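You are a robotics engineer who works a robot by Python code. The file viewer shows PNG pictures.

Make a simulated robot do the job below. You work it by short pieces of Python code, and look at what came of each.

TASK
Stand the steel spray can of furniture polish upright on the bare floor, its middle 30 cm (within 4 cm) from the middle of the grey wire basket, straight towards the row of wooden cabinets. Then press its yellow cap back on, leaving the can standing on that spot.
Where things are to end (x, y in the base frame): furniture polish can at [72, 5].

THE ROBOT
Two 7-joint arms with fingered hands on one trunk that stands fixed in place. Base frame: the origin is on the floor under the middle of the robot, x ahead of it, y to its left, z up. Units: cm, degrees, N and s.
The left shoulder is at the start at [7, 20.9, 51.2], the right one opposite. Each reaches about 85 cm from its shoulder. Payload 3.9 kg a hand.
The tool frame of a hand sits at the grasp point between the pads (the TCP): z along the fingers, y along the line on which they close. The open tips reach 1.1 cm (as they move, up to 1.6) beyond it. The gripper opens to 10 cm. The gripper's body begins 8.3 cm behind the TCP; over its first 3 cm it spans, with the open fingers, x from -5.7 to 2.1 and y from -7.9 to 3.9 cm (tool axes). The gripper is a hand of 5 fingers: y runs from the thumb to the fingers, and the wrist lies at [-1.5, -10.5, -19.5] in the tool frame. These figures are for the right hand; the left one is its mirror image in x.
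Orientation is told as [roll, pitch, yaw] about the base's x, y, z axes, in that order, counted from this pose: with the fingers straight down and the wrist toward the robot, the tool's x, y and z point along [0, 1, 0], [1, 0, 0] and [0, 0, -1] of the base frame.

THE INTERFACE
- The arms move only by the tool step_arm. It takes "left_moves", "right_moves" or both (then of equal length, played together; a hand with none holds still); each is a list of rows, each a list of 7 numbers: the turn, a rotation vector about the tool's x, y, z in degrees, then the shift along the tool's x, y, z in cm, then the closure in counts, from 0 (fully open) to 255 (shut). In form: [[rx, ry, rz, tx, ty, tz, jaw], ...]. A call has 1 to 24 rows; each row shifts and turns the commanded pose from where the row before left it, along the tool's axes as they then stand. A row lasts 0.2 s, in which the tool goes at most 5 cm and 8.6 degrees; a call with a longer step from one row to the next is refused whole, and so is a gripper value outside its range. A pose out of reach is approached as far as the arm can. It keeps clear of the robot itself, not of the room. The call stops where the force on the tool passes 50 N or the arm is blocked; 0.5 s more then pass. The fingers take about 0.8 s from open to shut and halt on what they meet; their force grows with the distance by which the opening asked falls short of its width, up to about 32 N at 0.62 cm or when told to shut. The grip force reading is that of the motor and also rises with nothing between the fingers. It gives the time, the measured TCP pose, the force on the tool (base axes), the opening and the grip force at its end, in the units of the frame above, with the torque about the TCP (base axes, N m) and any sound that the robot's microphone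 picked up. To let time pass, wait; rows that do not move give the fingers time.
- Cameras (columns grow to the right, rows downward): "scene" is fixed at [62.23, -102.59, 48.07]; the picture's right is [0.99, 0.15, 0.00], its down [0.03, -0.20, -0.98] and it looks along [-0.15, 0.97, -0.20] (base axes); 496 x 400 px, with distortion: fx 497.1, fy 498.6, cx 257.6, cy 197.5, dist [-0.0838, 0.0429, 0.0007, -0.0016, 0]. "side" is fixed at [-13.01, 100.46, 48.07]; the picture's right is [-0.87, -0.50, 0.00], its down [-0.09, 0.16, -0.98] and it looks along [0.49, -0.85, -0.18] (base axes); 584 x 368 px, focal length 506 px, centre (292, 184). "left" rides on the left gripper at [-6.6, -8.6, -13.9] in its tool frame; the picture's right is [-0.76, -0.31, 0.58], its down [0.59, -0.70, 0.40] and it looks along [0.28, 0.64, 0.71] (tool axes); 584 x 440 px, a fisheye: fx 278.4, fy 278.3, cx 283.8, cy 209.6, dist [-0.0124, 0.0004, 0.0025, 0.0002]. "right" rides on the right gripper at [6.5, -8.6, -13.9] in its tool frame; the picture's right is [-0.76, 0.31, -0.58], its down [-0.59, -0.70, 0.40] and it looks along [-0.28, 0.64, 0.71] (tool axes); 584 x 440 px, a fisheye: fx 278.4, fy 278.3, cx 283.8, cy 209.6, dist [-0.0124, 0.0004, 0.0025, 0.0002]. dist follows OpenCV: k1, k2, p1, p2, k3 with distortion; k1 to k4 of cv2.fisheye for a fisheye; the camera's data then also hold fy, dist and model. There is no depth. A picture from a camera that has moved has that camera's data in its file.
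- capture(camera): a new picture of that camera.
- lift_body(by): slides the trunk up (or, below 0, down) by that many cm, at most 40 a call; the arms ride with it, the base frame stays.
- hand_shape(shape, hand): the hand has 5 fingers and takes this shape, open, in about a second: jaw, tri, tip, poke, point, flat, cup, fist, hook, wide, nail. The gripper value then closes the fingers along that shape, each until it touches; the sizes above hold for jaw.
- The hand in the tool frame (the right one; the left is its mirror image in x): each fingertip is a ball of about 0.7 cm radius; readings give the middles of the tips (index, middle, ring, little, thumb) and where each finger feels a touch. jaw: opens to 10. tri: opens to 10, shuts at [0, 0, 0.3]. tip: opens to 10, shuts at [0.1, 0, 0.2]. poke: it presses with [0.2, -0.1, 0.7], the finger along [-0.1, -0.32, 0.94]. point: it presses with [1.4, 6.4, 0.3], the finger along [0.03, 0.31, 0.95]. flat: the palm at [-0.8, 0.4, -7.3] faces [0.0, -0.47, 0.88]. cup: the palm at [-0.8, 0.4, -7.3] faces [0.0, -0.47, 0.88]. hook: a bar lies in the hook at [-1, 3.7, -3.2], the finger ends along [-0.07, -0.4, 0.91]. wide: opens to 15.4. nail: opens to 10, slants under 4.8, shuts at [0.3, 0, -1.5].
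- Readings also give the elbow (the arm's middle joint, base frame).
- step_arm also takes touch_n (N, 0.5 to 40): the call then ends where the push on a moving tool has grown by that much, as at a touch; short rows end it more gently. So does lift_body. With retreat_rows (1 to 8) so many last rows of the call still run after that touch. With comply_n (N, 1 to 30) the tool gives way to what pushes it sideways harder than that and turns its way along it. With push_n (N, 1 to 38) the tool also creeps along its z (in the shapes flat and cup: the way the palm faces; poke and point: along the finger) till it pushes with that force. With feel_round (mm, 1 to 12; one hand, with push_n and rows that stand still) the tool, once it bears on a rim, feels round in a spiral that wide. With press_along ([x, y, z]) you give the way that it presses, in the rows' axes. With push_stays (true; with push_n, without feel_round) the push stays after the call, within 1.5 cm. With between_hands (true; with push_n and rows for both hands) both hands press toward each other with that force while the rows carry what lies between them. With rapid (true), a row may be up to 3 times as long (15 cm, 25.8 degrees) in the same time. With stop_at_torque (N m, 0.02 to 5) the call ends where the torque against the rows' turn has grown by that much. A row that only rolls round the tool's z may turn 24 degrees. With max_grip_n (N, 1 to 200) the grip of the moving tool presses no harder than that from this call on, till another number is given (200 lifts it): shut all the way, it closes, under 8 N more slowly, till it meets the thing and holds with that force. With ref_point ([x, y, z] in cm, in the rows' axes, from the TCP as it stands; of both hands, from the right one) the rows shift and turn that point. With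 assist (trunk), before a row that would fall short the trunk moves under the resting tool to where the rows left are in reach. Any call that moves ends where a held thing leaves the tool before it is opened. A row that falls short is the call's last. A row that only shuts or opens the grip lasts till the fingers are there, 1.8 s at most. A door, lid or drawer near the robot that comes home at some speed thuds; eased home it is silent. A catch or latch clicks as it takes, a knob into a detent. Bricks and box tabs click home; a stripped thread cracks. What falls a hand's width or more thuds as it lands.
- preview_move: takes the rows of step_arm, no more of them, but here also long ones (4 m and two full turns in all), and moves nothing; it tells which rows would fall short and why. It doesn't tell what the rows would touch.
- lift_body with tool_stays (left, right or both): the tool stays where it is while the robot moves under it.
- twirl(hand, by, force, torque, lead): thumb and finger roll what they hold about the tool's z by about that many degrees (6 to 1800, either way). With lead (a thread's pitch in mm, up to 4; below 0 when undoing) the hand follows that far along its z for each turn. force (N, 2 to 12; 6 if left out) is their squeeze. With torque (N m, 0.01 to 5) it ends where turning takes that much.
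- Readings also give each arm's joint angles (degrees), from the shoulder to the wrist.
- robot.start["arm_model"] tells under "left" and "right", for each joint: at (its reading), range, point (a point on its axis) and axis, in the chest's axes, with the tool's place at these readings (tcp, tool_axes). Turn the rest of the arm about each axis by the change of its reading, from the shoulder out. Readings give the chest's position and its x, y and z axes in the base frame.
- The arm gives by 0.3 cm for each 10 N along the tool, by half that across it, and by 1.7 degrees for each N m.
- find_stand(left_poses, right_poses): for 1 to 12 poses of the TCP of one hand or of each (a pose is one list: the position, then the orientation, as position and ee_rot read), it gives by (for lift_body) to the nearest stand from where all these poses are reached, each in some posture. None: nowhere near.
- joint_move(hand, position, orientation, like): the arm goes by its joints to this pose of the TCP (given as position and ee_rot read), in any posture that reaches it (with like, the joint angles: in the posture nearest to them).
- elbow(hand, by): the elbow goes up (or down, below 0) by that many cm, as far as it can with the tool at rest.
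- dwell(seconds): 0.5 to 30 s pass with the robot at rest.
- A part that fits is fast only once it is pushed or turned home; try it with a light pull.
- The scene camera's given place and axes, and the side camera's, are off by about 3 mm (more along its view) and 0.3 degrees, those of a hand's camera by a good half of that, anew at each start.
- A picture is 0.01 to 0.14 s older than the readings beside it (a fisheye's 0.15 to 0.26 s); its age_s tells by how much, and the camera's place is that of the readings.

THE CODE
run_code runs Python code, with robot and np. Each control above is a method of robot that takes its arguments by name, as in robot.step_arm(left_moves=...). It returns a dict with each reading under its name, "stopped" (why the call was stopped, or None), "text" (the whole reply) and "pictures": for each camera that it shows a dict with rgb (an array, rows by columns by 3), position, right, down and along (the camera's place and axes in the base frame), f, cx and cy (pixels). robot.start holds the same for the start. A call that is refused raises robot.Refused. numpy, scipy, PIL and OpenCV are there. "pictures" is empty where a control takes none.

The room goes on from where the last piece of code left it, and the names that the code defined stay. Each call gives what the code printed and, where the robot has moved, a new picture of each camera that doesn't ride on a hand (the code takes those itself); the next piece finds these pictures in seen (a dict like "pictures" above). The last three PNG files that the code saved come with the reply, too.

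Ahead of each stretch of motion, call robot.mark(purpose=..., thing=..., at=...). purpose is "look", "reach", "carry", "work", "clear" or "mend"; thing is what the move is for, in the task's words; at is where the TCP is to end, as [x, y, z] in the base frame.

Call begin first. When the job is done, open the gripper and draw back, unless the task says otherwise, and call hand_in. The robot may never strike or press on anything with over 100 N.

Request:
begin()

```text
The code runs in /workdir/runs/start0.
clock: 0.0
left_position: [52.29, 29.34, 37.31]
left_ee_rot: [0.0, -0.1, 3.9]
left_contact_force: [-0.9, -0.7, 0.0]
left_torque: [0.01, 0.05, -0.02]
left_grip_width: 10.0
left_finger_force: 0.1
left_shape: jaw
left_fingertips: [[-0.56, 5.47, 0.03], [1.02, 5.69, 0.4], [2.79, 5.8, -0.03], [4.3, 5.41, -2.09], [0.04, -5.78, 0.34]]
left_joint angles: [159.3, -16.7, -24.6, 120.8, -108.2, 31.9, 96.2]
left_elbow: [19.34, 14.04, 76.64]
right_position: [59.96, -17.25, 39.29]
right_ee_rot: [0.0, 0.0, 3.8]
right_contact_force: [-0.4, -0.6, -0.4]
right_torque: [0.01, 0.0, -0.01]
right_grip_width: 10.0
right_finger_force: 0.0
right_shape: jaw
right_fingertips: [[0.61, 5.53, -0.03], [-1.05, 5.77, 0.41], [-2.78, 5.69, -0.04], [-4.31, 5.26, -2.1], [0.04, -5.78, 0.36]]
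right_joint angles: [157.1, -10.5, -4.6, 104.3, 43.4, -22.3, -26.9]
right_elbow: [20.81, -15.74, 76.05]
trunk travel left (down, up): [-15.4, 68.6]
chest position: [0.03, 0.02, 51.16]
chest axes: [[1.0, 0.0, 0.0], [0.0, 1.0, 0.0], [0.0, 0.0, 1.0]]
at 0 s; pictures: scene, side
```

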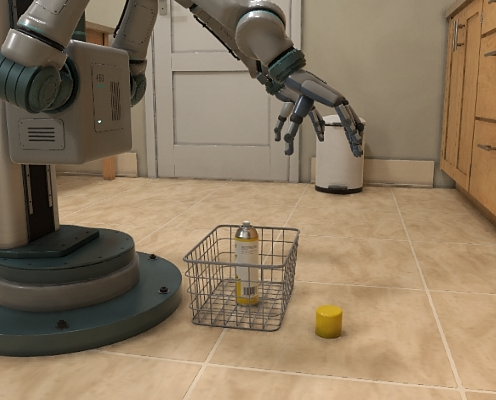

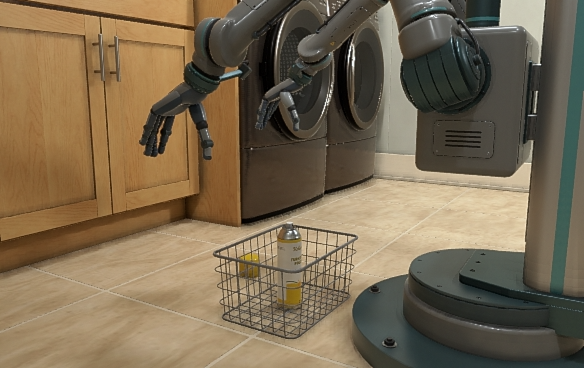

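```python
import numpy as np, cv2
from PIL import Image
print(robot.start.keys())
for k,v in robot.start['pictures'].items():
    print(k,{a:b for a,b in v.items() if a!='rgb'})
print(robot.start['arm_model'])
P0={}
for c in ['scene','side','left','right']:
    r=robot.capture(camera=c)
    P0[c]=r['pictures'][c]
    print(c,{a:b for a,b in P0[c].items() if a!='rgb'})
def save(img,name,box=None,s=1):
    im=Image.fromarray(np.asarray(img).astype(np.uint8))
    if box: im=im.crop(box)
    if s!=1: im=im.resize((int(im.width*s),int(im.height*s)),Image.LANCZOS)
    im.save(name)
save(P0['scene']['rgb'],'a.png',(170,200,370,350),6)
save(P0['side']['rgb'],'b.png',(195,205,375,350),6)
save(np.hstack([P0['left']['rgb'],P0['right']['rgb']]),'c.png',None,1.5)
```

```text
dict_keys(['stopped', 'text', 'clock', 'left_position', 'left_ee_rot', 'left_contact_force', 'left_torque', 'left_grip_width', 'left_finger_force', 'left_shape', 'left_fingertips', 'left_joint angles', 'left_elbow', 'right_position', 'right_ee_rot', 'right_contact_force', 'right_torque', 'right_grip_width', 'right_finger_force', 'right_shape', 'right_fingertips', 'right_joint angles', 'right_elbow', 'trunk travel left (down, up)', 'chest position', 'chest axes', 'pictures', 'arm_model'])
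scene {'position': array([  62.23, -102.59,   48.07]), 'right': array([0.9881, 0.1536, 0.    ]), 'down': array([ 0.0304, -0.1953, -0.9803]), 'along': array([-0.1506,  0.9686, -0.1977]), 'f': 497.1, 'cx': 257.6, 'cy': 197.5, 'fy': 498.6, 'dist': array([-0.0838,  0.0429,  0.0007, -0.0016,  0.    ]), 'model': 'radial', 'age_s': 0.075}
right {'position': array([ 50.86, -11.3 ,  53.36]), 'right': array([ 0.358 , -0.7331,  0.5783]), 'down': array([-0.661 , -0.6364, -0.3975]), 'along': array([ 0.6594, -0.24  , -0.7125]), 'f': 278.4, 'cx': 283.8, 'cy': 209.6, 'fy': 278.3, 'dist': array([-0.0124,  0.0004,  0.0025,  0.0002]), 'model': 'fisheye', 'age_s': 0.23}
left {'position': array([44.1 , 22.2 , 51.34]), 'right': array([-0.2539, -0.7767, -0.5765]), 'down': array([-0.7432,  0.5381, -0.3977]), 'along': array([ 0.619 ,  0.3275, -0.7138]), 'f': 278.4, 'cx': 283.8, 'cy': 209.6, 'fy': 278.3, 'dist': array([-0.0124,  0.0004,  0.0025,  0.0002]), 'model': 'fisheye', 'age_s': 0.237}
side {'position': array([-13.01, 100.46,  48.07]), 'right': array([-0.8661, -0.4999,  0.    ]), 'down': array([-0.0905,  0.1568, -0.9835]), 'along': array([ 0.4916, -0.8518, -0.1811]), 'f': 505.5, 'cx': 292.0, 'cy': 184.0, 'age_s': 0.055}
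{'left': {'at': [159.29, -16.7, -24.59, 120.83, -108.23, 31.88, 96.25], 'range': [[-66.0, 170.0], [-23.0, 147.0], [-147.0, 147.0], [2.0, 144.0], [-164.0, 164.0], [-164.0, 164.0], [-172.0, 172.0]], 'point': [[7.0, 13.95, 0.0], [7.0, 20.87, 0.0], [9.93, 18.39, 7.74], [19.41, 13.78, 25.19], [28.02, 18.93, 20.27], [41.61, 30.14, 5.62], [44.91, 30.37, 1.23]], 'axis': [[0.0, -1.0, 0.0], [-0.9354, 0.0, 0.3536], [-0.3387, 0.2873, -0.896], [-0.2969, 0.871, 0.3915], [-0.5931, -0.4895, 0.6392], [-0.9926, 0.0261, -0.1186], [-0.6004, -0.0414, 0.7986]], 'slides': [False, False, False, False, False, False, False], 'tcp': [52.21, 29.37, -13.87], 'tool_axes': [[-0.0688, 0.9976, 0.0], [0.9976, 0.0688, 0.0], [0.0, 0.0, -1.0]]}, 'right': {'at': [157.06, -10.55, -4.64, 104.29, 43.41, -22.25, -26.87], 'range': [[-66.0, 170.0], [-23.0, 147.0], [-147.0, 147.0], [2.0, 144.0], [-164.0, 164.0], [-164.0, 164.0], [-172.0, 172.0]], 'point': [[7.0, -13.95, 0.0], [7.0, -20.87, 0.0], [10.31, -19.29, 7.83], [20.78, -15.84, 24.97], [31.19, -16.68, 20.98], [49.53, -19.48, 7.54], [52.83, -19.26, 3.15]], 'axis': [[0.0, -1.0, 0.0], [0.9209, 0.0, -0.3897], [0.3831, 0.1831, 0.9054], [0.0034, 0.9799, -0.1995], [0.8006, -0.1222, -0.5866], [0.0417, -0.7714, -0.635], [0.6005, 0.0414, -0.7985]], 'slides': [False, False, False, False, False, False, False], 'tcp': [59.92, -17.26, -11.95], 'tool_axes': [[-0.0687, 0.9976, 0.0], [0.9976, 0.0687, 0.0002], [0.0002, 0.0, -1.0]]}}
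scene {'position': array([  62.23, -102.59,   48.07]), 'right': array([0.9881, 0.1536, 0.    ]), 'down': array([ 0.0304, -0.1953, -0.9803]), 'along': array([-0.1506,  0.9686, -0.1977]), 'f': 497.1, 'cx': 257.6, 'cy': 197.5, 'fy': 498.6, 'dist': array([-0.0838,  0.0429,  0.0007, -0.0016,  0.    ]), 'model': 'radial', 'age_s': 0.075}
side {'position': array([-13.01, 100.46,  48.07]), 'right': array([-0.8661, -0.4999,  0.    ]), 'down': array([-0.0905,  0.1568, -0.9835]), 'along': array([ 0.4916, -0.8518, -0.1811]), 'f': 505.5, 'cx': 292.0, 'cy': 184.0, 'age_s': 0.055}
left {'position': array([44.1 , 22.2 , 51.34]), 'right': array([-0.2539, -0.7767, -0.5765]), 'down': array([-0.7432,  0.5381, -0.3977]), 'along': array([ 0.619 ,  0.3275, -0.7138]), 'f': 278.4, 'cx': 283.8, 'cy': 209.6, 'fy': 278.3, 'dist': array([-0.0124,  0.0004,  0.0025,  0.0002]), 'model': 'fisheye', 'age_s': 0.237}
right {'position': array([ 50.86, -11.3 ,  53.36]), 'right': array([ 0.358 , -0.7331,  0.5783]), 'down': array([-0.661 , -0.6364, -0.3975]), 'along': array([ 0.6594, -0.24  , -0.7125]), 'f': 278.4, 'cx': 283.8, 'cy': 209.6, 'fy': 278.3, 'dist': array([-0.0124,  0.0004,  0.0025,  0.0002]), 'model': 'fisheye', 'age_s': 0.23}
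at 0 s; pictures: a.png, b.png, c.png
```

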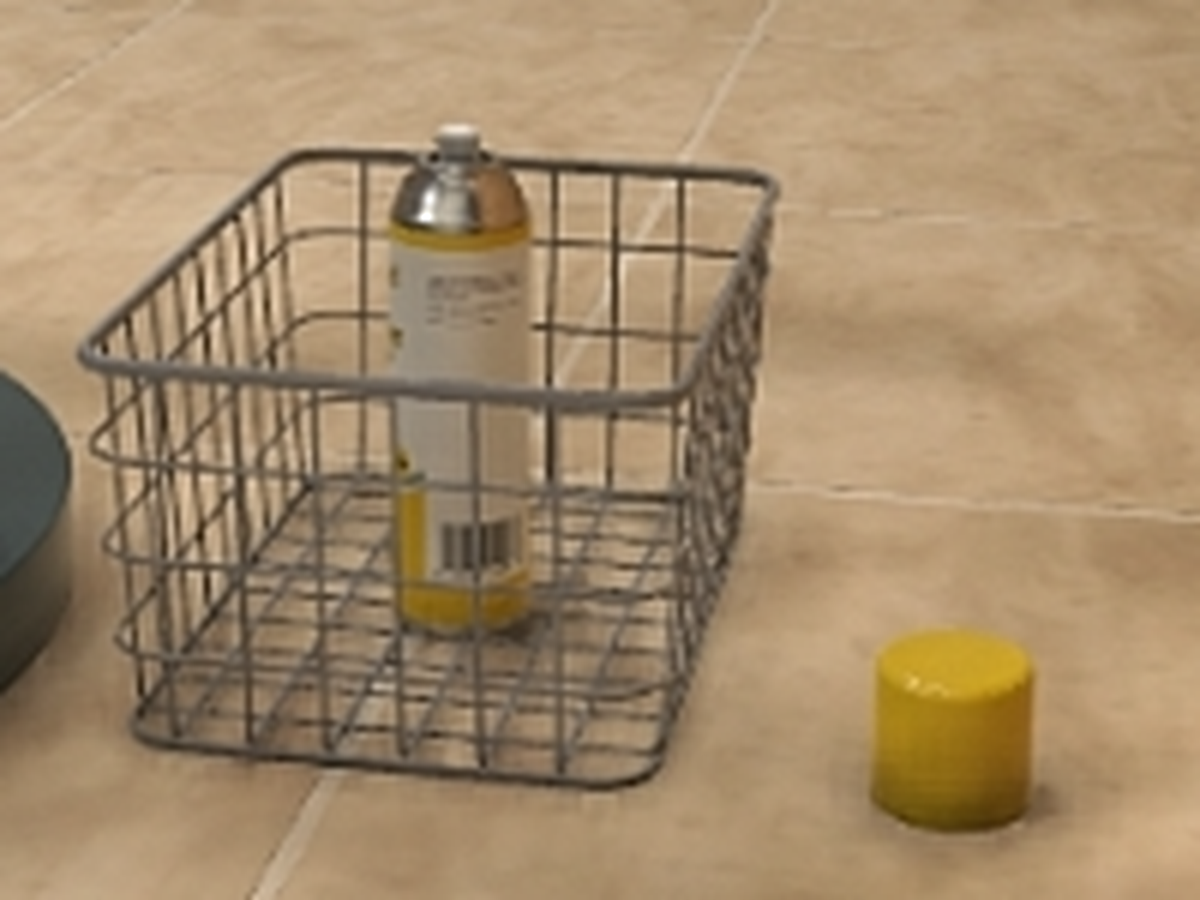

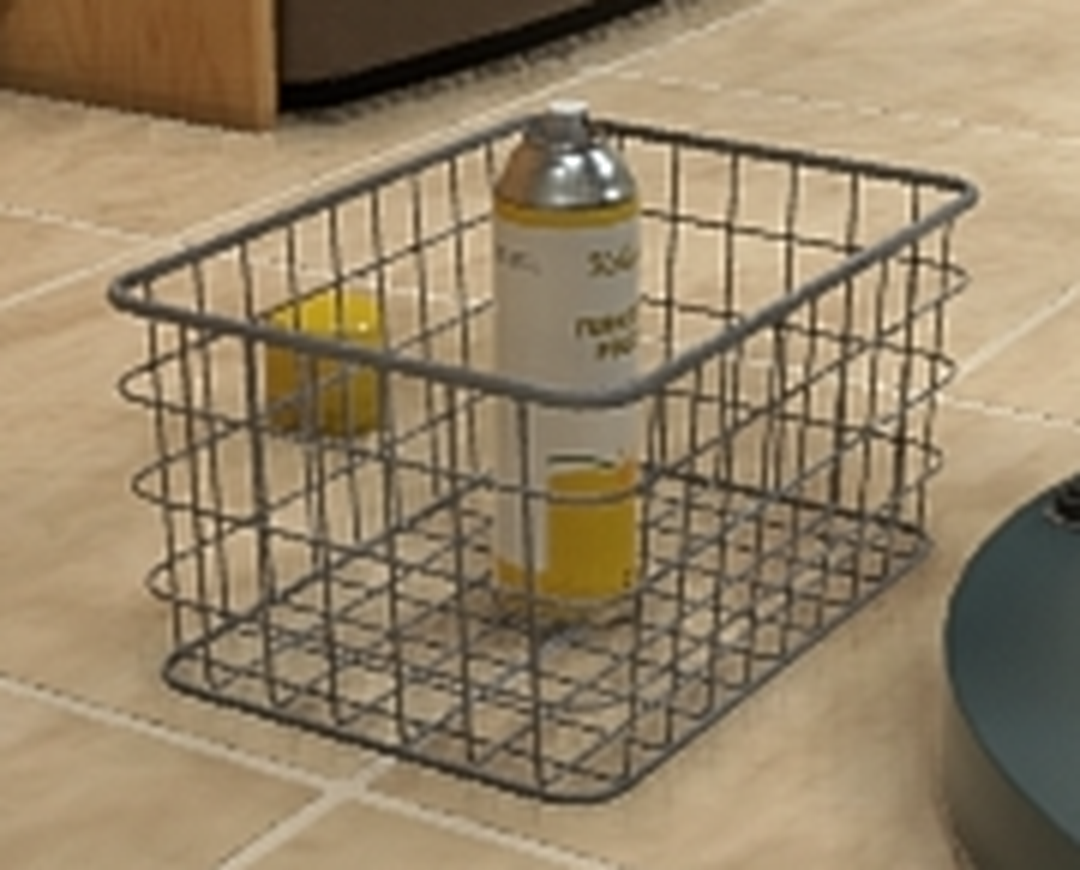

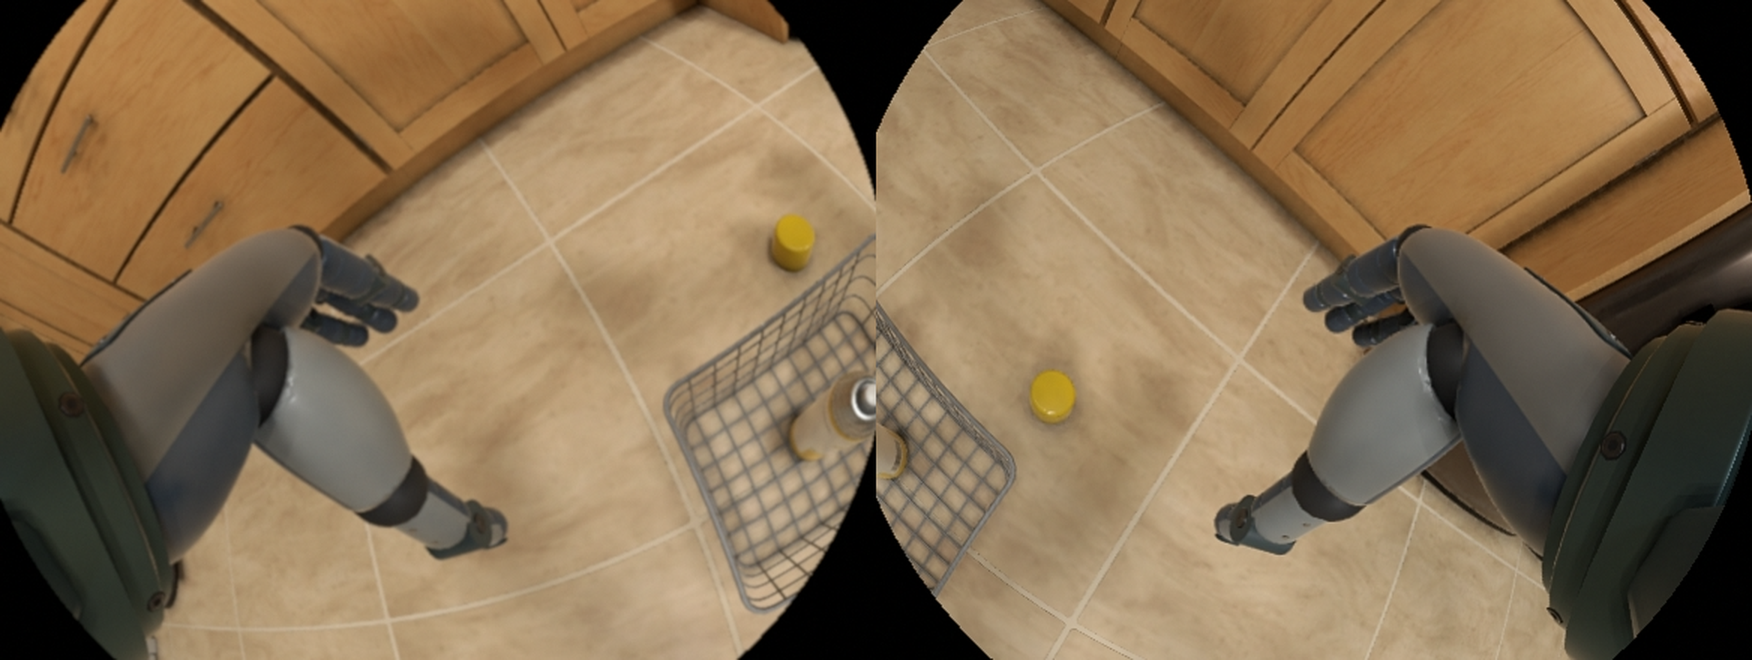

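```python
from scipy.spatial.transform import Rotation as Rot
from scipy.optimize import least_squares
def camM(p): 
    M=np.array([p['right'],p['down'],p['along']],float)
    u,s,vt=np.linalg.svd(M); return u@vt
def Kd(p):
    K=np.array([[p['f'],0,p['cx']],[0,p.get('fy',p['f']),p['cy']],[0,0,1.]])
    return K,np.array(p.get('dist',np.zeros(5)),float)
def proj(p,X):
    X=np.atleast_2d(np.array(X,float)); Y=(X-p['position'])@camM(p).T
    K,d=Kd(p)
    if p.get('model')=='fisheye':
        r=np.hypot(Y[:,0],Y[:,1]); th=np.arctan2(r,Y[:,2])
        td=th*(1+d[0]*th**2+d[1]*th**4+d[2]*th**6+d[3]*th**8)
        return np.c_[K[0,0]*td*Y[:,0]/r+K[0,2],K[1,1]*td*Y[:,1]/r+K[1,2]]
    return cv2.projectPoints(Y,np.zeros(3),np.zeros(3),K,d)[0].reshape(-1,2)
def ray(p,uv):
    K,d=Kd(p); uv=np.array(uv,float).reshape(1,1,2)
    if p.get('model')=='fisheye': n=cv2.fisheye.undistortPoints(uv,K,d.reshape(4,1)).ravel()
    else: n=cv2.undistortPoints(uv,K,d).ravel()
    v=camM(p).T@np.array([n[0],n[1],1.]); return v/np.linalg.norm(v)
def onz(p,uv,z):
    v=ray(p,uv); return p['position']+v*(z-p['position'][2])/v[2]
def tri(obs):
    A=np.zeros((3,3));b=np.zeros(3)
    for p,uv in obs:
        v=ray(p,uv);Q=np.eye(3)-np.outer(v,v);A+=Q;b+=Q@p['position']
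    X=np.linalg.solve(A,b)
    return X,[np.round(proj(p,X)[0]-uv,2) for p,uv in obs]
sc=lambda U,V:np.array([170+U/6-.5,200+V/6-.5])
sd=lambda U,V:np.array([195+U/6-.5,205+V/6-.5])
S,D,L,R=P0['scene'],P0['side'],P0['left'],P0['right']
np.set_printoptions(precision=2,suppress=True)
print('nozzle top',tri([(S,sc(458,130)),(D,sd(569,106))]))
print('shoulder',tri([(S,sc(461,226)),(D,sd(567,200))]))
print('bottom',tri([(S,sc(466,610)),(D,sd(568,598))]))
print('cap top',tri([(S,sc(955,664)),(D,sd(325,310)),(L,np.array([794,234])/1.5-.5),(R,np.array([1053-876,394])/1.5-.5)]))
print('cap bottom',onz(S,sc(951,797),0))
print('can dia',np.linalg.norm(onz(S,sc(391,228),17)-onz(S,sc(532,228),17)), 'cap dia',np.linalg.norm(onz(S,sc(876,664),5)-onz(S,sc(1035,664),5)))
for n,a,b in [('near-robot,-y',(82,355),(975,190)),('far,-y',(690,398),(540,118)),('far,+y',(778,180),(110,295)),('near,+y',(295,152),(600,400))]:
    print(n,tri([(S,sc(*a)),(D,sd(*b))]))
save(L['rgb'],'a.png',(430,120,584,420),4)
save(R['rgb'],'b.png',(0,200,160,400),5)
```

```text
nozzle top (array([42.07,  6.97, 19.78]), [array([-1.63,  1.18]), array([-1.71, -1.22])])
shoulder (array([42.23,  6.79, 16.07]), [array([-1.5 ,  0.97]), array([-1.56, -1.  ])])
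bottom (array([42.29,  6.77,  0.28]), [array([-1.74,  0.81]), array([-1.82, -0.83])])
cap top (array([61.83, -5.85,  4.77]), [array([-1.26,  1.35]), array([-0.35, -0.61]), array([ 0.6 , -0.17]), array([-0.2 , -1.81])])
cap bottom [62.11 -5.63  0.  ]
can dia 5.317106197564952 cap dia 5.506905872401295
near-robot,-y (array([31.08, -5.97, 14.66]), [array([-0.96,  0.18]), array([-0.87, -0.15])])
far,-y (array([52.48, -8.07, 14.58]), [array([-2.61,  1.98]), array([-2.03, -1.52])])
far,+y (array([53.43, 19.92, 14.58]), [array([-1.86,  1.97]), array([-2.24, -2.35])])
near,+y (array([32.16, 21.84, 14.83]), [array([-1.1 ,  0.54]), array([-1.54, -0.76])])
at 0 s; pictures: a.png, b.png
```

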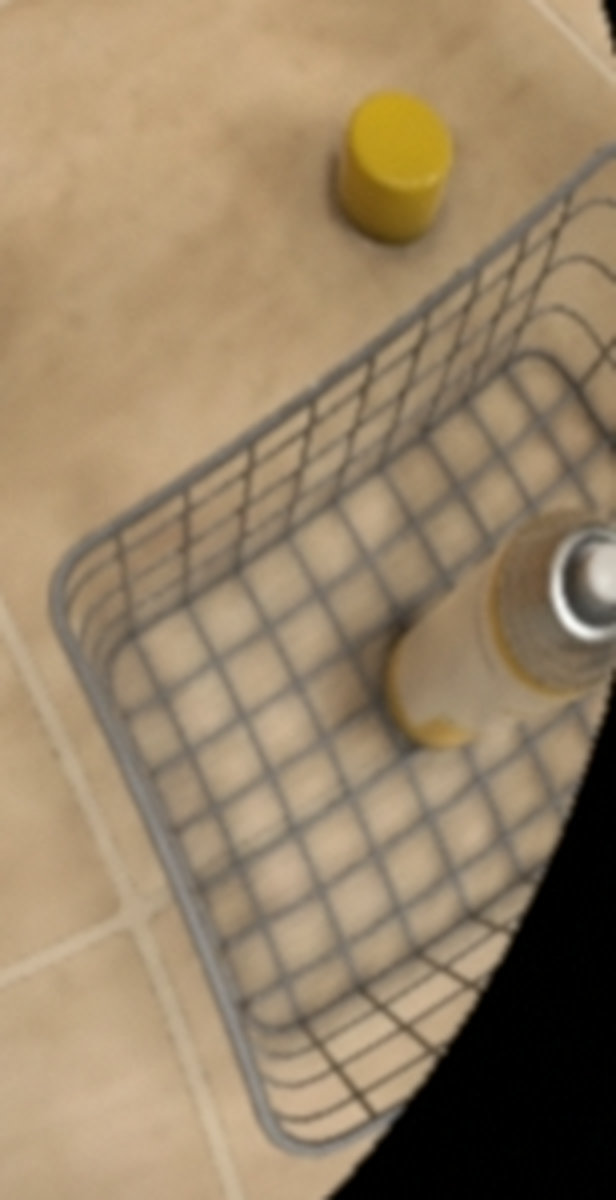

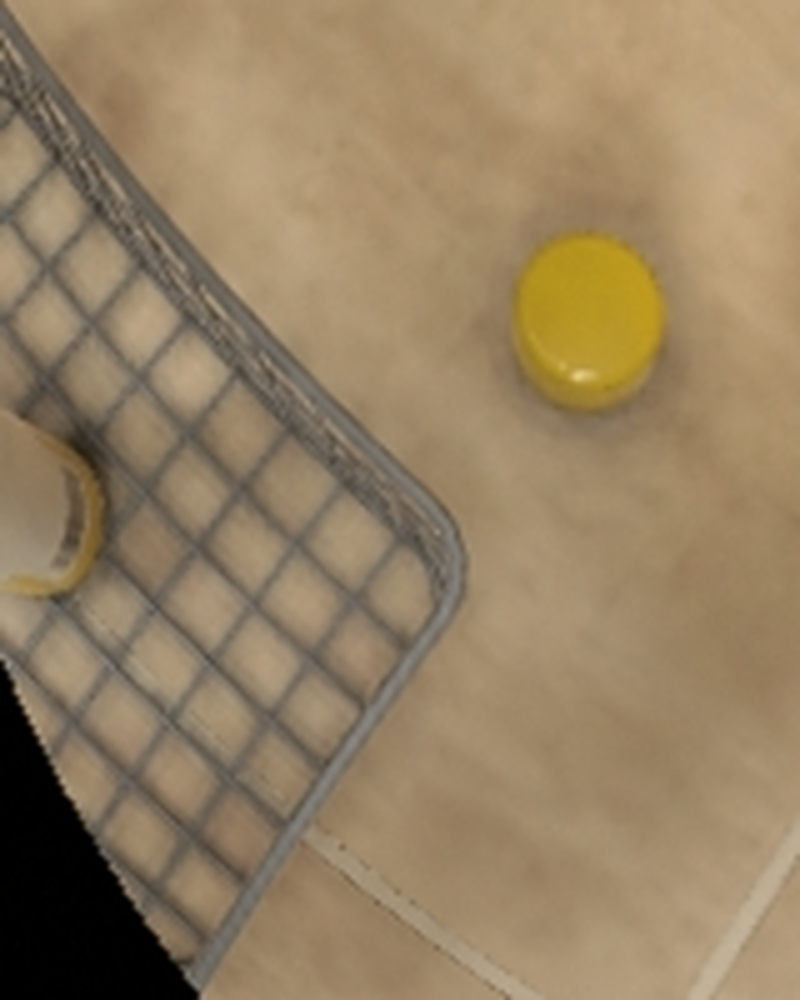

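```python
R0=np.array([[0,1,0],[1,0,0],[0,0,-1.]]).T
def Rof(rpy): return Rot.from_euler('xyz',rpy,degrees=True).as_matrix()@R0
def rpyof(Rm): return Rot.from_matrix(Rm@R0.T).as_euler('xyz',degrees=True)
print(Rof([0,0,3.8]).T)
def fs(**k):
    try:
        r=robot.find_stand(**k); print(r['text'])
    except Exception as e: print('ERR',e)
fs(left_poses=[[42.2,6.8,14.3,0,0,-20],[42.2,6.8,32,0,0,-20],[72,5,32,0,0,-15],[72,5,14,0,0,-15]])
for yaw in (20,35,50):
    fs(right_poses=[[72,5,25,0,0,yaw],[72,5,18.5,0,0,yaw]])
for yaw in (0,45,70,85):
    fs(right_poses=[[61.9,-5.8,3,0,0,yaw]])
fs(right_poses=[[61.9,-5.8,3,0,0,75],[72,5,25,0,0,25],[72,5,18.5,0,0,25]],left_poses=[[42.2,6.8,14.3,0,0,-20],[42.2,6.8,32,0,0,-20],[72,5,14,0,0,-15]])
save(S['rgb'],'a.png',(220,10,380,170),6)
save(D['rgb'],'b.png',(125,10,345,170),5)
```

```text
[[-0.07  1.    0.  ]
 [ 1.    0.07  0.  ]
 [ 0.    0.   -1.  ]]
by: -10.0
by: -10.0
by: None
by: None
by: -10.0
by: -10.0
by: -10.0
by: -10.0
by: None
at 0 s; pictures: scene, side, a.png, b.png
```

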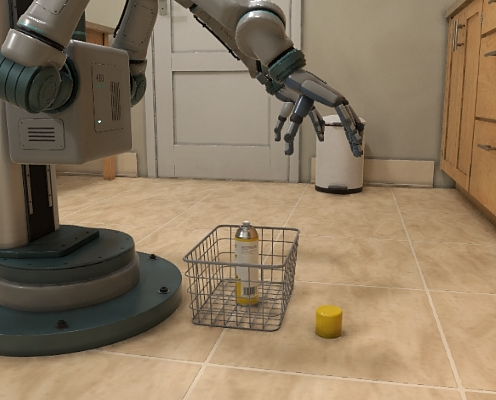

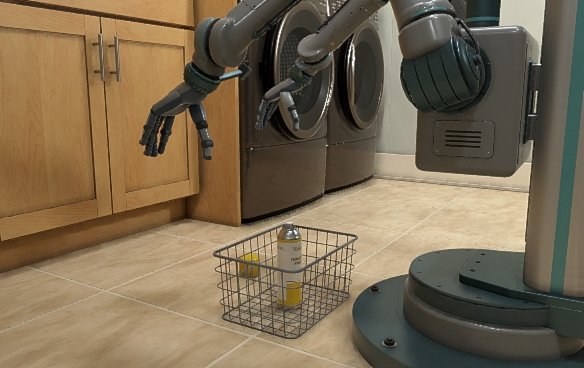

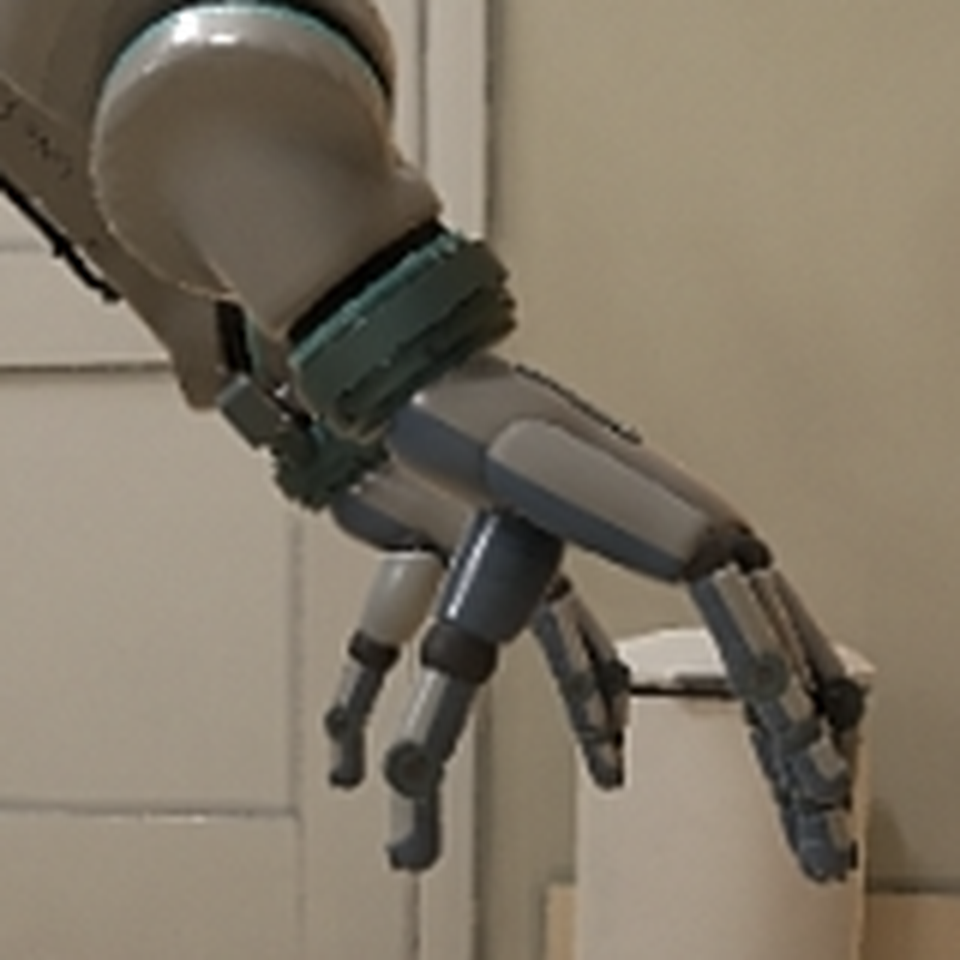

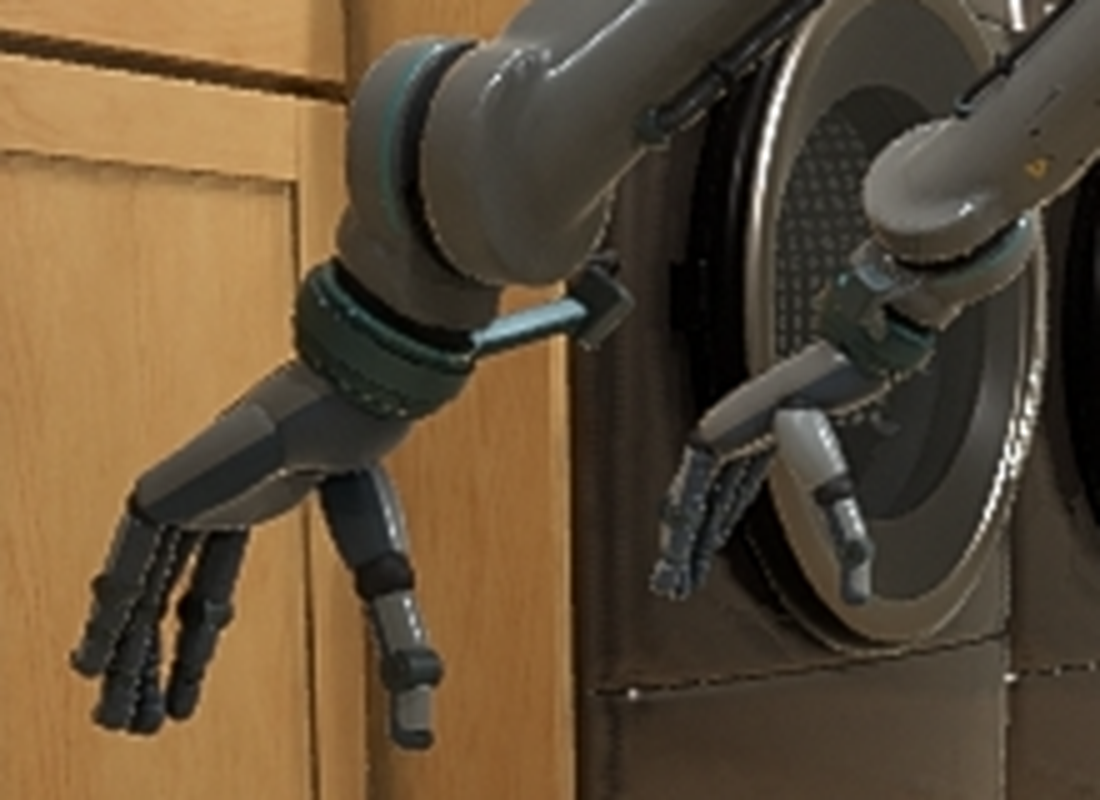

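```python
AM=robot.start['arm_model']
def fk(side,q,chest=np.array([0,0,51.2])):
    m=AM[side]; Rm=np.eye(3); t=np.zeros(3); pts=[]
    for i in range(7):
        p=np.array(m['point'][i]); a=np.array(m['axis'][i]); a=a/np.linalg.norm(a)
        pts.append(Rm@p+t+chest)
        Ri=Rot.from_rotvec(a*np.radians(q[i]-m['at'][i])).as_matrix()
        t=Rm@(p-Ri@p)+t; Rm=Rm@Ri
    return Rm@np.array(m['tcp'])+t+chest, Rm@np.array(m['tool_axes']).T, np.array(pts)
for side in ('left','right'):
    q=np.array(AM[side]['at'])
    for e in (2,10,20,30,40,50,60):
        q[3]=e; p,Rm,pts=fk(side,q); print(side,e,np.linalg.norm(pts[5]-pts[1]).round(1),end='; ')
    p,Rm,pts=fk(side,AM[side]['at']); print('\nwrist in tool',Rm.T@(pts[5]-p),Rm.T@(pts[6]-p))
def wd(side,pos,Rm,zs):
    w=np.array([-1.5 if side=='right' else 1.5,-10.5,-19.5]); W=np.array(pos)+Rm@w
    return np.linalg.norm(W-np.array([7,-20.9 if side=='right' else 20.9,zs]))
for yaw in (0,10,15,20,30): print(yaw,[round(wd('right',[72,5,z],Rof([0,0,yaw]),41.2),1) for z in (25,19)])
for b in (10,15,20,25):
    print('tilt',b,[(yaw,round(wd('right',[72,5,24],Rof([b,0,yaw]),41.2),1)) for yaw in (-20,-10,0,10,20)], 'cap',[(yaw,round(wd('right',[61.9,-5.8,3],Rof([b,0,yaw]),41.2),1)) for yaw in (20,40,60)])
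print([ (yaw,round(wd('left',[72,5,z],Rof([0,0,yaw]),41.2),1)) for yaw in (0,-10,-20) for z in (14,32)])
print([ (yaw,round(wd('right',[61.9,-5.8,3],Rof([0,0,yaw]),41.2),1)) for yaw in (45,60,75,90)])
```

```text
left 2 62.6; left 10 62.8; left 20 62.6; left 30 61.9; left 40 60.8; left 50 59.2; left 60 57.1; 
wrist in tool [  1.5  -10.52 -19.49] [  1.5   -7.21 -15.1 ]
right 2 62.6; right 10 62.8; right 20 62.6; right 30 61.9; right 40 60.8; right 50 59.2; right 60 57.1; 
wrist in tool [ -1.5  -10.51 -19.49] [ -1.51  -7.21 -15.1 ]
0 [np.float64(59.8), np.float64(59.8)]
10 [np.float64(59.5), np.float64(59.4)]
15 [np.float64(59.5), np.float64(59.4)]
20 [np.float64(59.5), np.float64(59.5)]
30 [np.float64(60.0), np.float64(59.9)]
tilt 10 [(-20, np.float64(59.0)), (-10, np.float64(58.5)), (0, np.float64(58.4)), (10, np.float64(58.8)), (20, np.float64(59.5))] cap [(20, np.float64(51.0)), (40, np.float64(53.8)), (60, np.float64(57.3))]
tilt 15 [(-20, np.float64(57.9)), (-10, np.float64(57.6)), (0, np.float64(57.9)), (10, np.float64(58.5)), (20, np.float64(59.6))] cap [(20, np.float64(51.5)), (40, np.float64(54.8)), (60, np.float64(58.8))]
tilt 20 [(-20, np.float64(56.8)), (-10, np.float64(56.8)), (0, np.float64(57.3)), (10, np.float64(58.3)), (20, np.float64(59.7))] cap [(20, np.float64(52.1)), (40, np.float64(55.9)), (60, np.float64(60.2))]
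tilt 25 [(-20, np.float64(55.7)), (-10, np.float64(56.1)), (0, np.float64(56.9)), (10, np.float64(58.2)), (20, np.float64(59.9))] cap [(20, np.float64(52.8)), (40, np.float64(57.1)), (60, np.float64(61.7))]
[(0, np.float64(56.9)), (0, np.float64(57.3)), (-10, np.float64(56.9)), (-10, np.float64(57.3)), (-20, np.float64(57.2)), (-20, np.float64(57.6))]
[(45, np.float64(52.4)), (60, np.float64(54.5)), (75, np.float64(57.0)), (90, np.float64(59.6))]
at 0 s; pictures: none, as the robot has not moved
```

```python
from scipy.spatial.transform import Slerp
from scipy.interpolate import BSpline
st=dict(robot.start)
def upd(r,show=('left','right')):
    global st
    st.update({k:v for k,v in r.items() if k!='pictures'})
    print('t',r.get('clock'),'stopped',r.get('stopped'))
    for s in show:
        print(' ',s,r.get(s+'_position'),r.get(s+'_ee_rot'),'F',r.get(s+'_contact_force'),'T',r.get(s+'_torque'),'w',r.get(s+'_grip_width'),'gf',r.get(s+'_finger_force'))
    for l in r['text'].split('\n'):
        if not l.startswith(('left_','right_','chest axes','clock')): print('   |',l)
    return r
def pose(s): return np.array(st[s+'_position'],float),Rof(st[s+'_ee_rot'])
def rows_from(p,Rm,ps,Rs,jaws):
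    out=[]
    for q,Q,j in zip(ps,Rs,jaws):
        out.append([*Rot.from_matrix(Rm.T@Q).as_rotvec(degrees=True),*(Rm.T@(q-p)),float(j)]); p,Rm=q,Q
    return [[round(float(x),4) for x in r] for r in out]
def ease(n,a=0.3):
    t=(np.arange(n)+.5)/n; v=np.minimum(1,np.minimum(t,1-t)/a); return np.cumsum(v)/v.sum()
def path(s,ctrl,rpy,n,jaw,rot_span=(0,1),start=None):
    p,Rm=start or pose(s); C=np.array([p]+[np.array(c,float) for c in ctrl]); k=min(2,len(C)-1)
    kn=np.r_[[0]*k,np.linspace(0,1,len(C)-k+1),[1]*k]; u=np.linspace(0,1,400); X=BSpline(kn,C,k)(u)
    d=np.r_[0,np.cumsum(np.linalg.norm(np.diff(X,axis=0),axis=1))]+u*1e-9; e=ease(n)
    ps=np.array([np.interp(e*d[-1],d,X[:,i]) for i in range(3)]).T
    f=np.clip((e-rot_span[0])/(rot_span[1]-rot_span[0]),0,1)
    Rs=Slerp([0,1],Rot.from_matrix([Rm,Rof(rpy)]))(f).as_matrix()
    jaws=np.broadcast_to(jaw,(n,)) if np.ndim(jaw)==0 or len(jaw)==n else np.round(np.interp(e,[0,1],jaw))
    path.last=ps
    return rows_from(p,Rm,ps,Rs,jaws)
robot.mark(purpose='reach',thing='spray can of furniture polish',at=[42.2,6.8,14.3])
upd(robot.lift_body(by=-10))
r=upd(robot.hand_shape(shape='tri',hand='left'),('left',))
print(r['left_fingertips'])
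rows=path('left',[[42.3,6.8,24.5]],[0,0,-10],9,0)
pv=robot.preview_move(left_moves=rows); print(pv['text'])
```

```text
t 1.8 stopped None
  left [52.22, 29.32, 27.24] [0.0, -0.1, 3.9] F [-0.2, 0.2, 0.2] T [-0.04, 0.01, 0.02] w 10.0 gf 0.0
  right [60.03, -17.4, 29.29] [0.0, 0.0, 3.8] F [0.4, 0.1, -0.1] T [0.02, -0.01, 0.0] w 10.0 gf 0.1
   | trunk travel left (down, up): [-5.4, 78.6]
   | chest position: [0.02, -0.06, 41.4]
t 2.7 stopped None
  left [52.21, 29.32, 27.21] [0.0, 0.0, 4.1] F [0.9, -0.2, 0.5] T [-0.01, 0.0, 0.01] w 10.0 gf 0.1
   | trunk travel left (down, up): [-5.4, 78.6]
   | chest position: [0.02, -0.06, 41.39]
[[-0.77, 5.52, 0.01], [0.95, 5.69, 0.43], [2.42, -1.35, -3.34], [3.48, -1.39, -4.13], [0.04, -5.78, 0.34]]
left hand would fall short: row 4, 5, 6, 7, 8, 9 (row 4: the arm would meet the robot's body; short by 1.6 cm and 1.0 degrees; another posture of the arm reaches the last pose; with assist the robot looks for a place from which the rows are in reach)
left fingertips at the last pose, as now bent (base frame): [[47.5, 5.1, 24.6], [48.0, 6.7, 24.2], [41.3, 9.5, 28.0], [41.5, 10.5, 28.7], [36.5, 7.9, 24.3]]
at 3 s; pictures: scene, side
```

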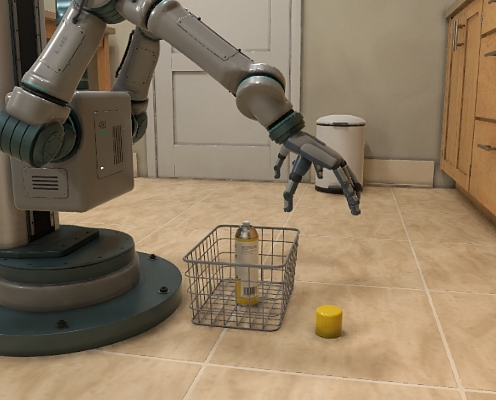

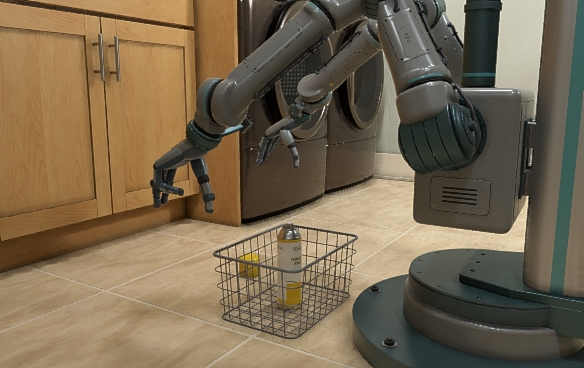

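```python
def cap(c): return robot.capture(camera=c)['pictures'][c]
S1,D1,L1,R1=[cap(c) for c in ('scene','side','left','right')]
save(D1['rgb'],'a.png',(135,110,255,225),8)
save(L1['rgb'],'b.png',None,2)
def ik(side,pos,Rm,q0,chest,elbow=None):
    rg=np.array(AM[side]['range'])
    def f(q):
        p,Q,pts=fk(side,q,chest)
        e=np.r_[p-pos,Rot.from_matrix(Q@Rm.T).as_rotvec()*30,(q-q0)*1e-3]
        if elbow is not None: e=np.r_[e,0.05*(q[1]-elbow)]
        return e
    s=least_squares(f,np.clip(q0,rg[:,0]+.1,rg[:,1]-.1),bounds=(rg[:,0],rg[:,1])); return s.x,np.linalg.norm(s.fun[:6])
ch=np.array(st['chest position']); q0=np.array(st['left_joint angles'])
print(q0)
for q2 in (-20,-10,0,10,20,30,45,60):
    q,e=ik('left',np.array([42.3,6.8,25]),Rof([0,0,-10]),q0,ch,q2)
    print(q2,q,round(e,3),'elbow',fk('left',q,ch)[2][3])
    out=[]
    for u in np.linspace(0,1,6): out.append(fk('left',q0+(q-q0)*u,ch)[0].round(1).tolist())
    print('    ',out)
for yaw in (-60,-40,-20,0,20):
    for tgt in ([42.3,6.8,24.5],):
        print(yaw,robot.preview_move(left_moves=path('left',[tgt],[0,0,yaw],12,0))['text'].split('\n')[0])
```

```text
[ 159.1  -16.4  -24.4  120.9 -107.4   31.5   95.6]
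-20 [170.     9.24  25.99 139.01 -90.11 -22.04 105.52] 0.431 elbow [14.62 24.16 69.13]
     [[52.3, 29.3, 27.3], [51.1, 24.8, 24.3], [49.5, 19.8, 22.7], [47.5, 14.9, 22.3], [45.1, 10.4, 23.0], [42.5, 6.6, 24.7]]
-10 [170.    10.04  26.1  139.2  -89.8  -22.69 105.13] 0.296 elbow [14.61 24.55 69.09]
     [[52.3, 29.3, 27.3], [51.1, 24.8, 24.3], [49.5, 19.9, 22.6], [47.4, 15.0, 22.3], [45.0, 10.5, 23.0], [42.5, 6.7, 24.8]]
0 [170.    10.83  26.21 139.38 -89.52 -23.33 104.76] 0.16 elbow [14.6  24.94 69.03]
     [[52.3, 29.3, 27.3], [51.1, 24.8, 24.3], [49.4, 19.9, 22.6], [47.3, 15.0, 22.2], [45.0, 10.5, 23.1], [42.4, 6.7, 24.9]]
10 [170.    11.63  26.3  139.57 -89.26 -23.96 104.4 ] 0.025 elbow [14.59 25.34 68.98]
     [[52.3, 29.3, 27.3], [51.0, 24.8, 24.2], [49.4, 19.9, 22.6], [47.3, 15.0, 22.2], [44.9, 10.5, 23.1], [42.3, 6.8, 25.0]]
20 [165.53  19.95  29.29 139.6  -89.38 -33.5  104.57] 0.0 elbow [16.42 29.28 67.44]
     [[52.3, 29.3, 27.3], [50.8, 25.0, 23.3], [48.9, 20.0, 21.2], [46.7, 14.9, 20.9], [44.5, 10.4, 22.2], [42.3, 6.8, 25.0]]
30 [158.71  29.93  34.39 139.6  -89.46 -45.49 104.76] 0.001 elbow [18.67 33.74 64.54]
     [[52.3, 29.3, 27.3], [50.3, 24.9, 22.0], [48.1, 19.6, 19.2], [45.8, 14.3, 19.0], [43.8, 9.9, 21.1], [42.3, 6.8, 25.0]]
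45 [142.36  44.86  48.18 139.6  -89.49 -65.65 104.97] 0.001 elbow [22.01 39.57 57.58]
     [[52.3, 29.3, 27.3], [49.2, 23.9, 19.0], [45.8, 17.4, 15.1], [43.2, 11.5, 15.4], [42.1, 7.7, 19.1], [42.3, 6.8, 25.0]]
60 [100.04  56.51  87.17 139.63 -89.43 -94.93 105.19] 0.027 elbow [25.13 43.2  44.44]
     [[52.3, 29.3, 27.3], [45.6, 19.4, 12.6], [38.3, 8.7, 7.8], [35.1, 1.4, 10.9], [37.3, 0.2, 17.6], [42.3, 6.8, 25.0]]
-60 left hand would fall short: row 9, 10 (row 9: the arm would meet the robot's body; short by 1.9 cm and 5.0 degrees; another posture of the arm reaches the last pose; with assist the robot looks for a place from which the rows are in reach)
-40 left hand would fall short: row 6, 7, 8, 9, 10, 11, 12 (row 6: the arm would meet the robot's body; short by 0.4 cm and 1.0 degrees; another posture of the arm reaches the last pose; with assist the robot looks for a place from which the rows are in reach)
-20 left hand would fall short: row 6, 7, 8, 9, 10, 11, 12 (row 6: the arm would meet the robot's body; short by 2.7 cm and 3.0 degrees; another posture of the arm reaches the last pose; with assist the robot looks for a place from which the rows are in reach)
0 left hand would fall short: row 5, 6, 7, 8, 9, 10, 11, 12 (row 5: the arm would meet the robot's body; short by 1.1 cm and 0.0 degrees; another posture of the arm reaches the last pose; with assist the robot looks for a place from which the rows are in reach)
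20 left hand would fall short: row 5, 6, 7, 8, 9, 10, 11, 12 (row 5: the arm would meet the robot's body; short by 1.9 cm and 1.0 degrees; another posture of the arm reaches the last pose; with assist the robot looks for a place from which the rows are in reach)
at 3 s; pictures: scene, side, a.png, b.png
```

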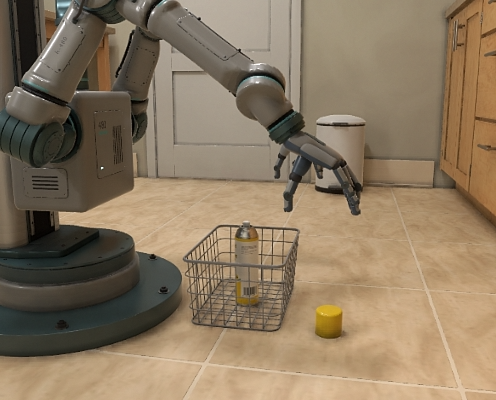

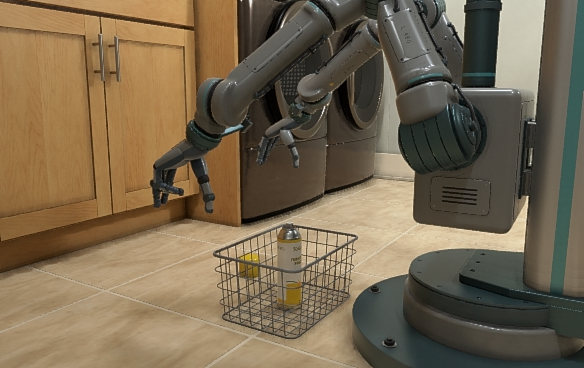

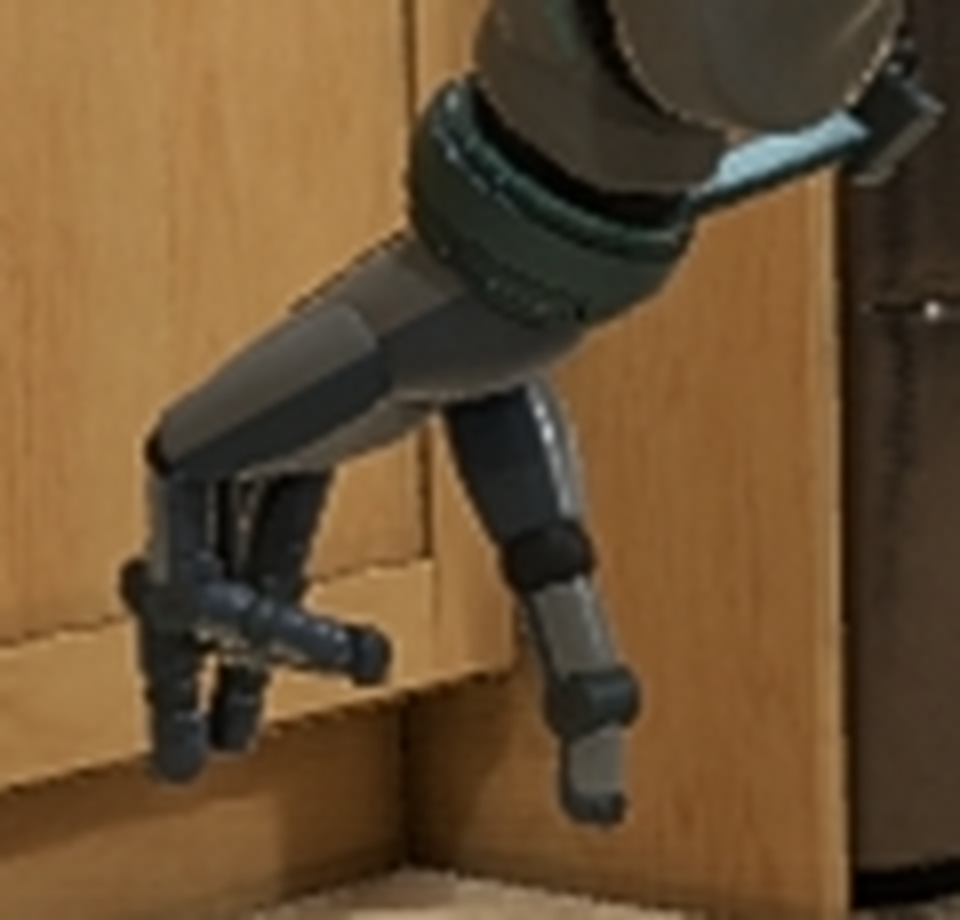

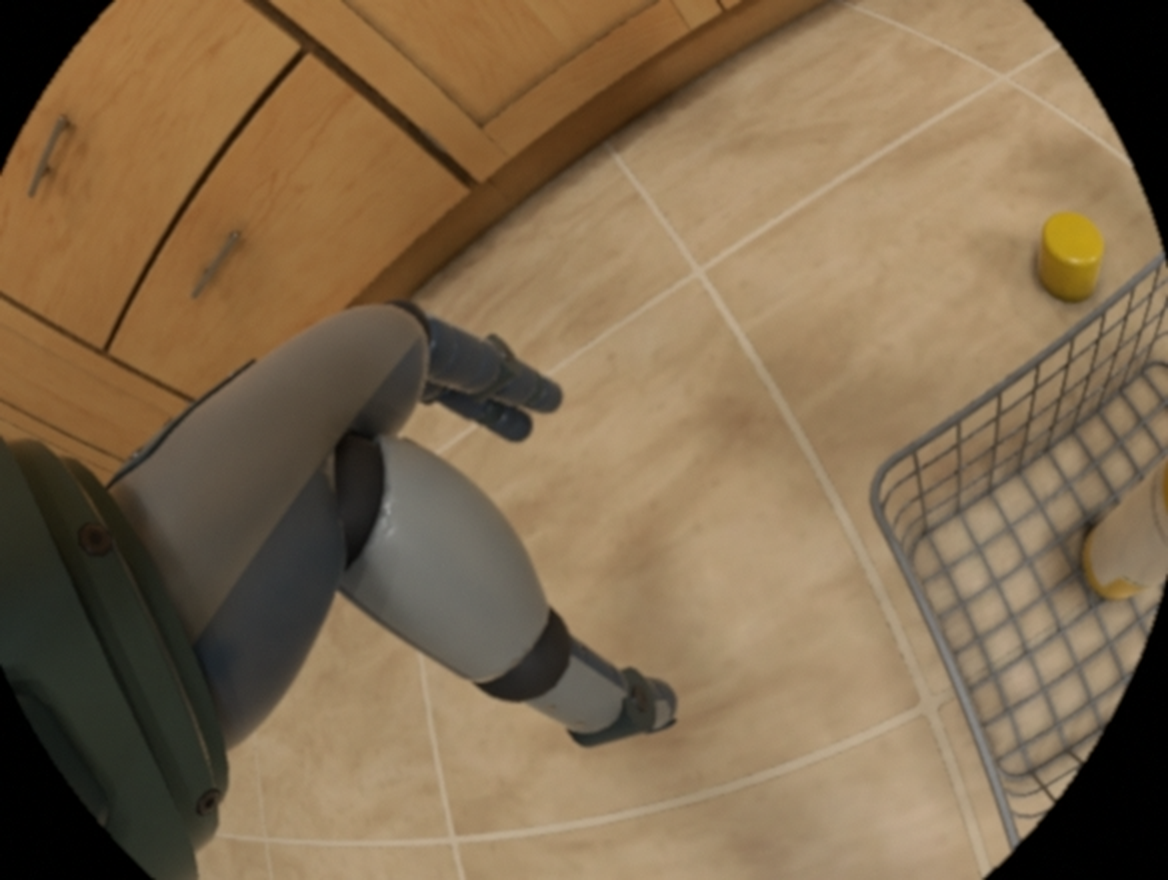

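```python
def multi(s,segs):
    p,Rm=pose(s); out=[]
    for tgt,rpy,n in segs:
        q=np.array(tgt,float); Q=Rof(rpy); u=np.arange(1,n+1)/n
        ps=p+(q-p)*u[:,None]; Rs=Slerp([0,1],Rot.from_matrix([Rm,Q]))(u).as_matrix()
        out+=rows_from(p,Rm,ps,Rs,[0]*n); p,Rm=q,Q
    return out
print('wrist offset left, roll -20:',Rof([-20,0,0])@np.array([1.5,-10.5,-19.5]))
for yaw in (-30,-45,-60,-75,-90):
    rows=multi('left',[([42.3,6.8,24],[-20,0,yaw],11),([42.3,6.8,14],[-20,0,yaw],2),([42.3,6.8,31],[-20,0,yaw],3),([60,5.7,31],[-20,0,(yaw-10)/2],3),([72,5,24],[-20,0,-10],3),([72,5,14],[-20,0,-10],2)])
    print(yaw,robot.preview_move(left_moves=rows)['text'])
```

```text
wrist offset left, roll -20: [-10.5    8.08  17.81]
-30 left hand would fall short: row 16, 17 (row 16: joint 1, 5 at its end (1 is at the shoulder); short by 3.4 cm and 0.0 degrees; another posture of the arm reaches the last pose; with assist the robot looks for a place from which the rows are in reach)
left fingertips at the last pose, as now bent (base frame): [[77.2, 3.3, 14.4], [77.7, 4.7, 13.4], [71.2, 8.6, 16.5], [71.4, 9.7, 16.8], [66.2, 5.9, 13.8]]
-45 every row is in reach
left fingertips at the last pose, as now bent (base frame): [[77.2, 3.2, 14.4], [77.7, 4.6, 13.4], [71.2, 8.6, 16.5], [71.4, 9.7, 16.8], [66.2, 5.9, 13.8]]
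-60 every row is in reach
left fingertips at the last pose, as now bent (base frame): [[77.2, 3.3, 14.4], [77.6, 4.7, 13.4], [71.1, 8.6, 16.5], [71.3, 9.7, 16.8], [66.2, 5.9, 13.8]]
-75 every row is in reach
left fingertips at the last pose, as now bent (base frame): [[77.2, 3.3, 14.4], [77.7, 4.7, 13.4], [71.2, 8.6, 16.5], [71.4, 9.8, 16.8], [66.2, 5.9, 13.8]]
-90 every row is in reach
left fingertips at the last pose, as now bent (base frame): [[77.2, 3.3, 14.4], [77.7, 4.7, 13.4], [71.2, 8.6, 16.5], [71.4, 9.7, 16.8], [66.2, 5.9, 13.8]]
at 3 s; pictures: scene, side
```

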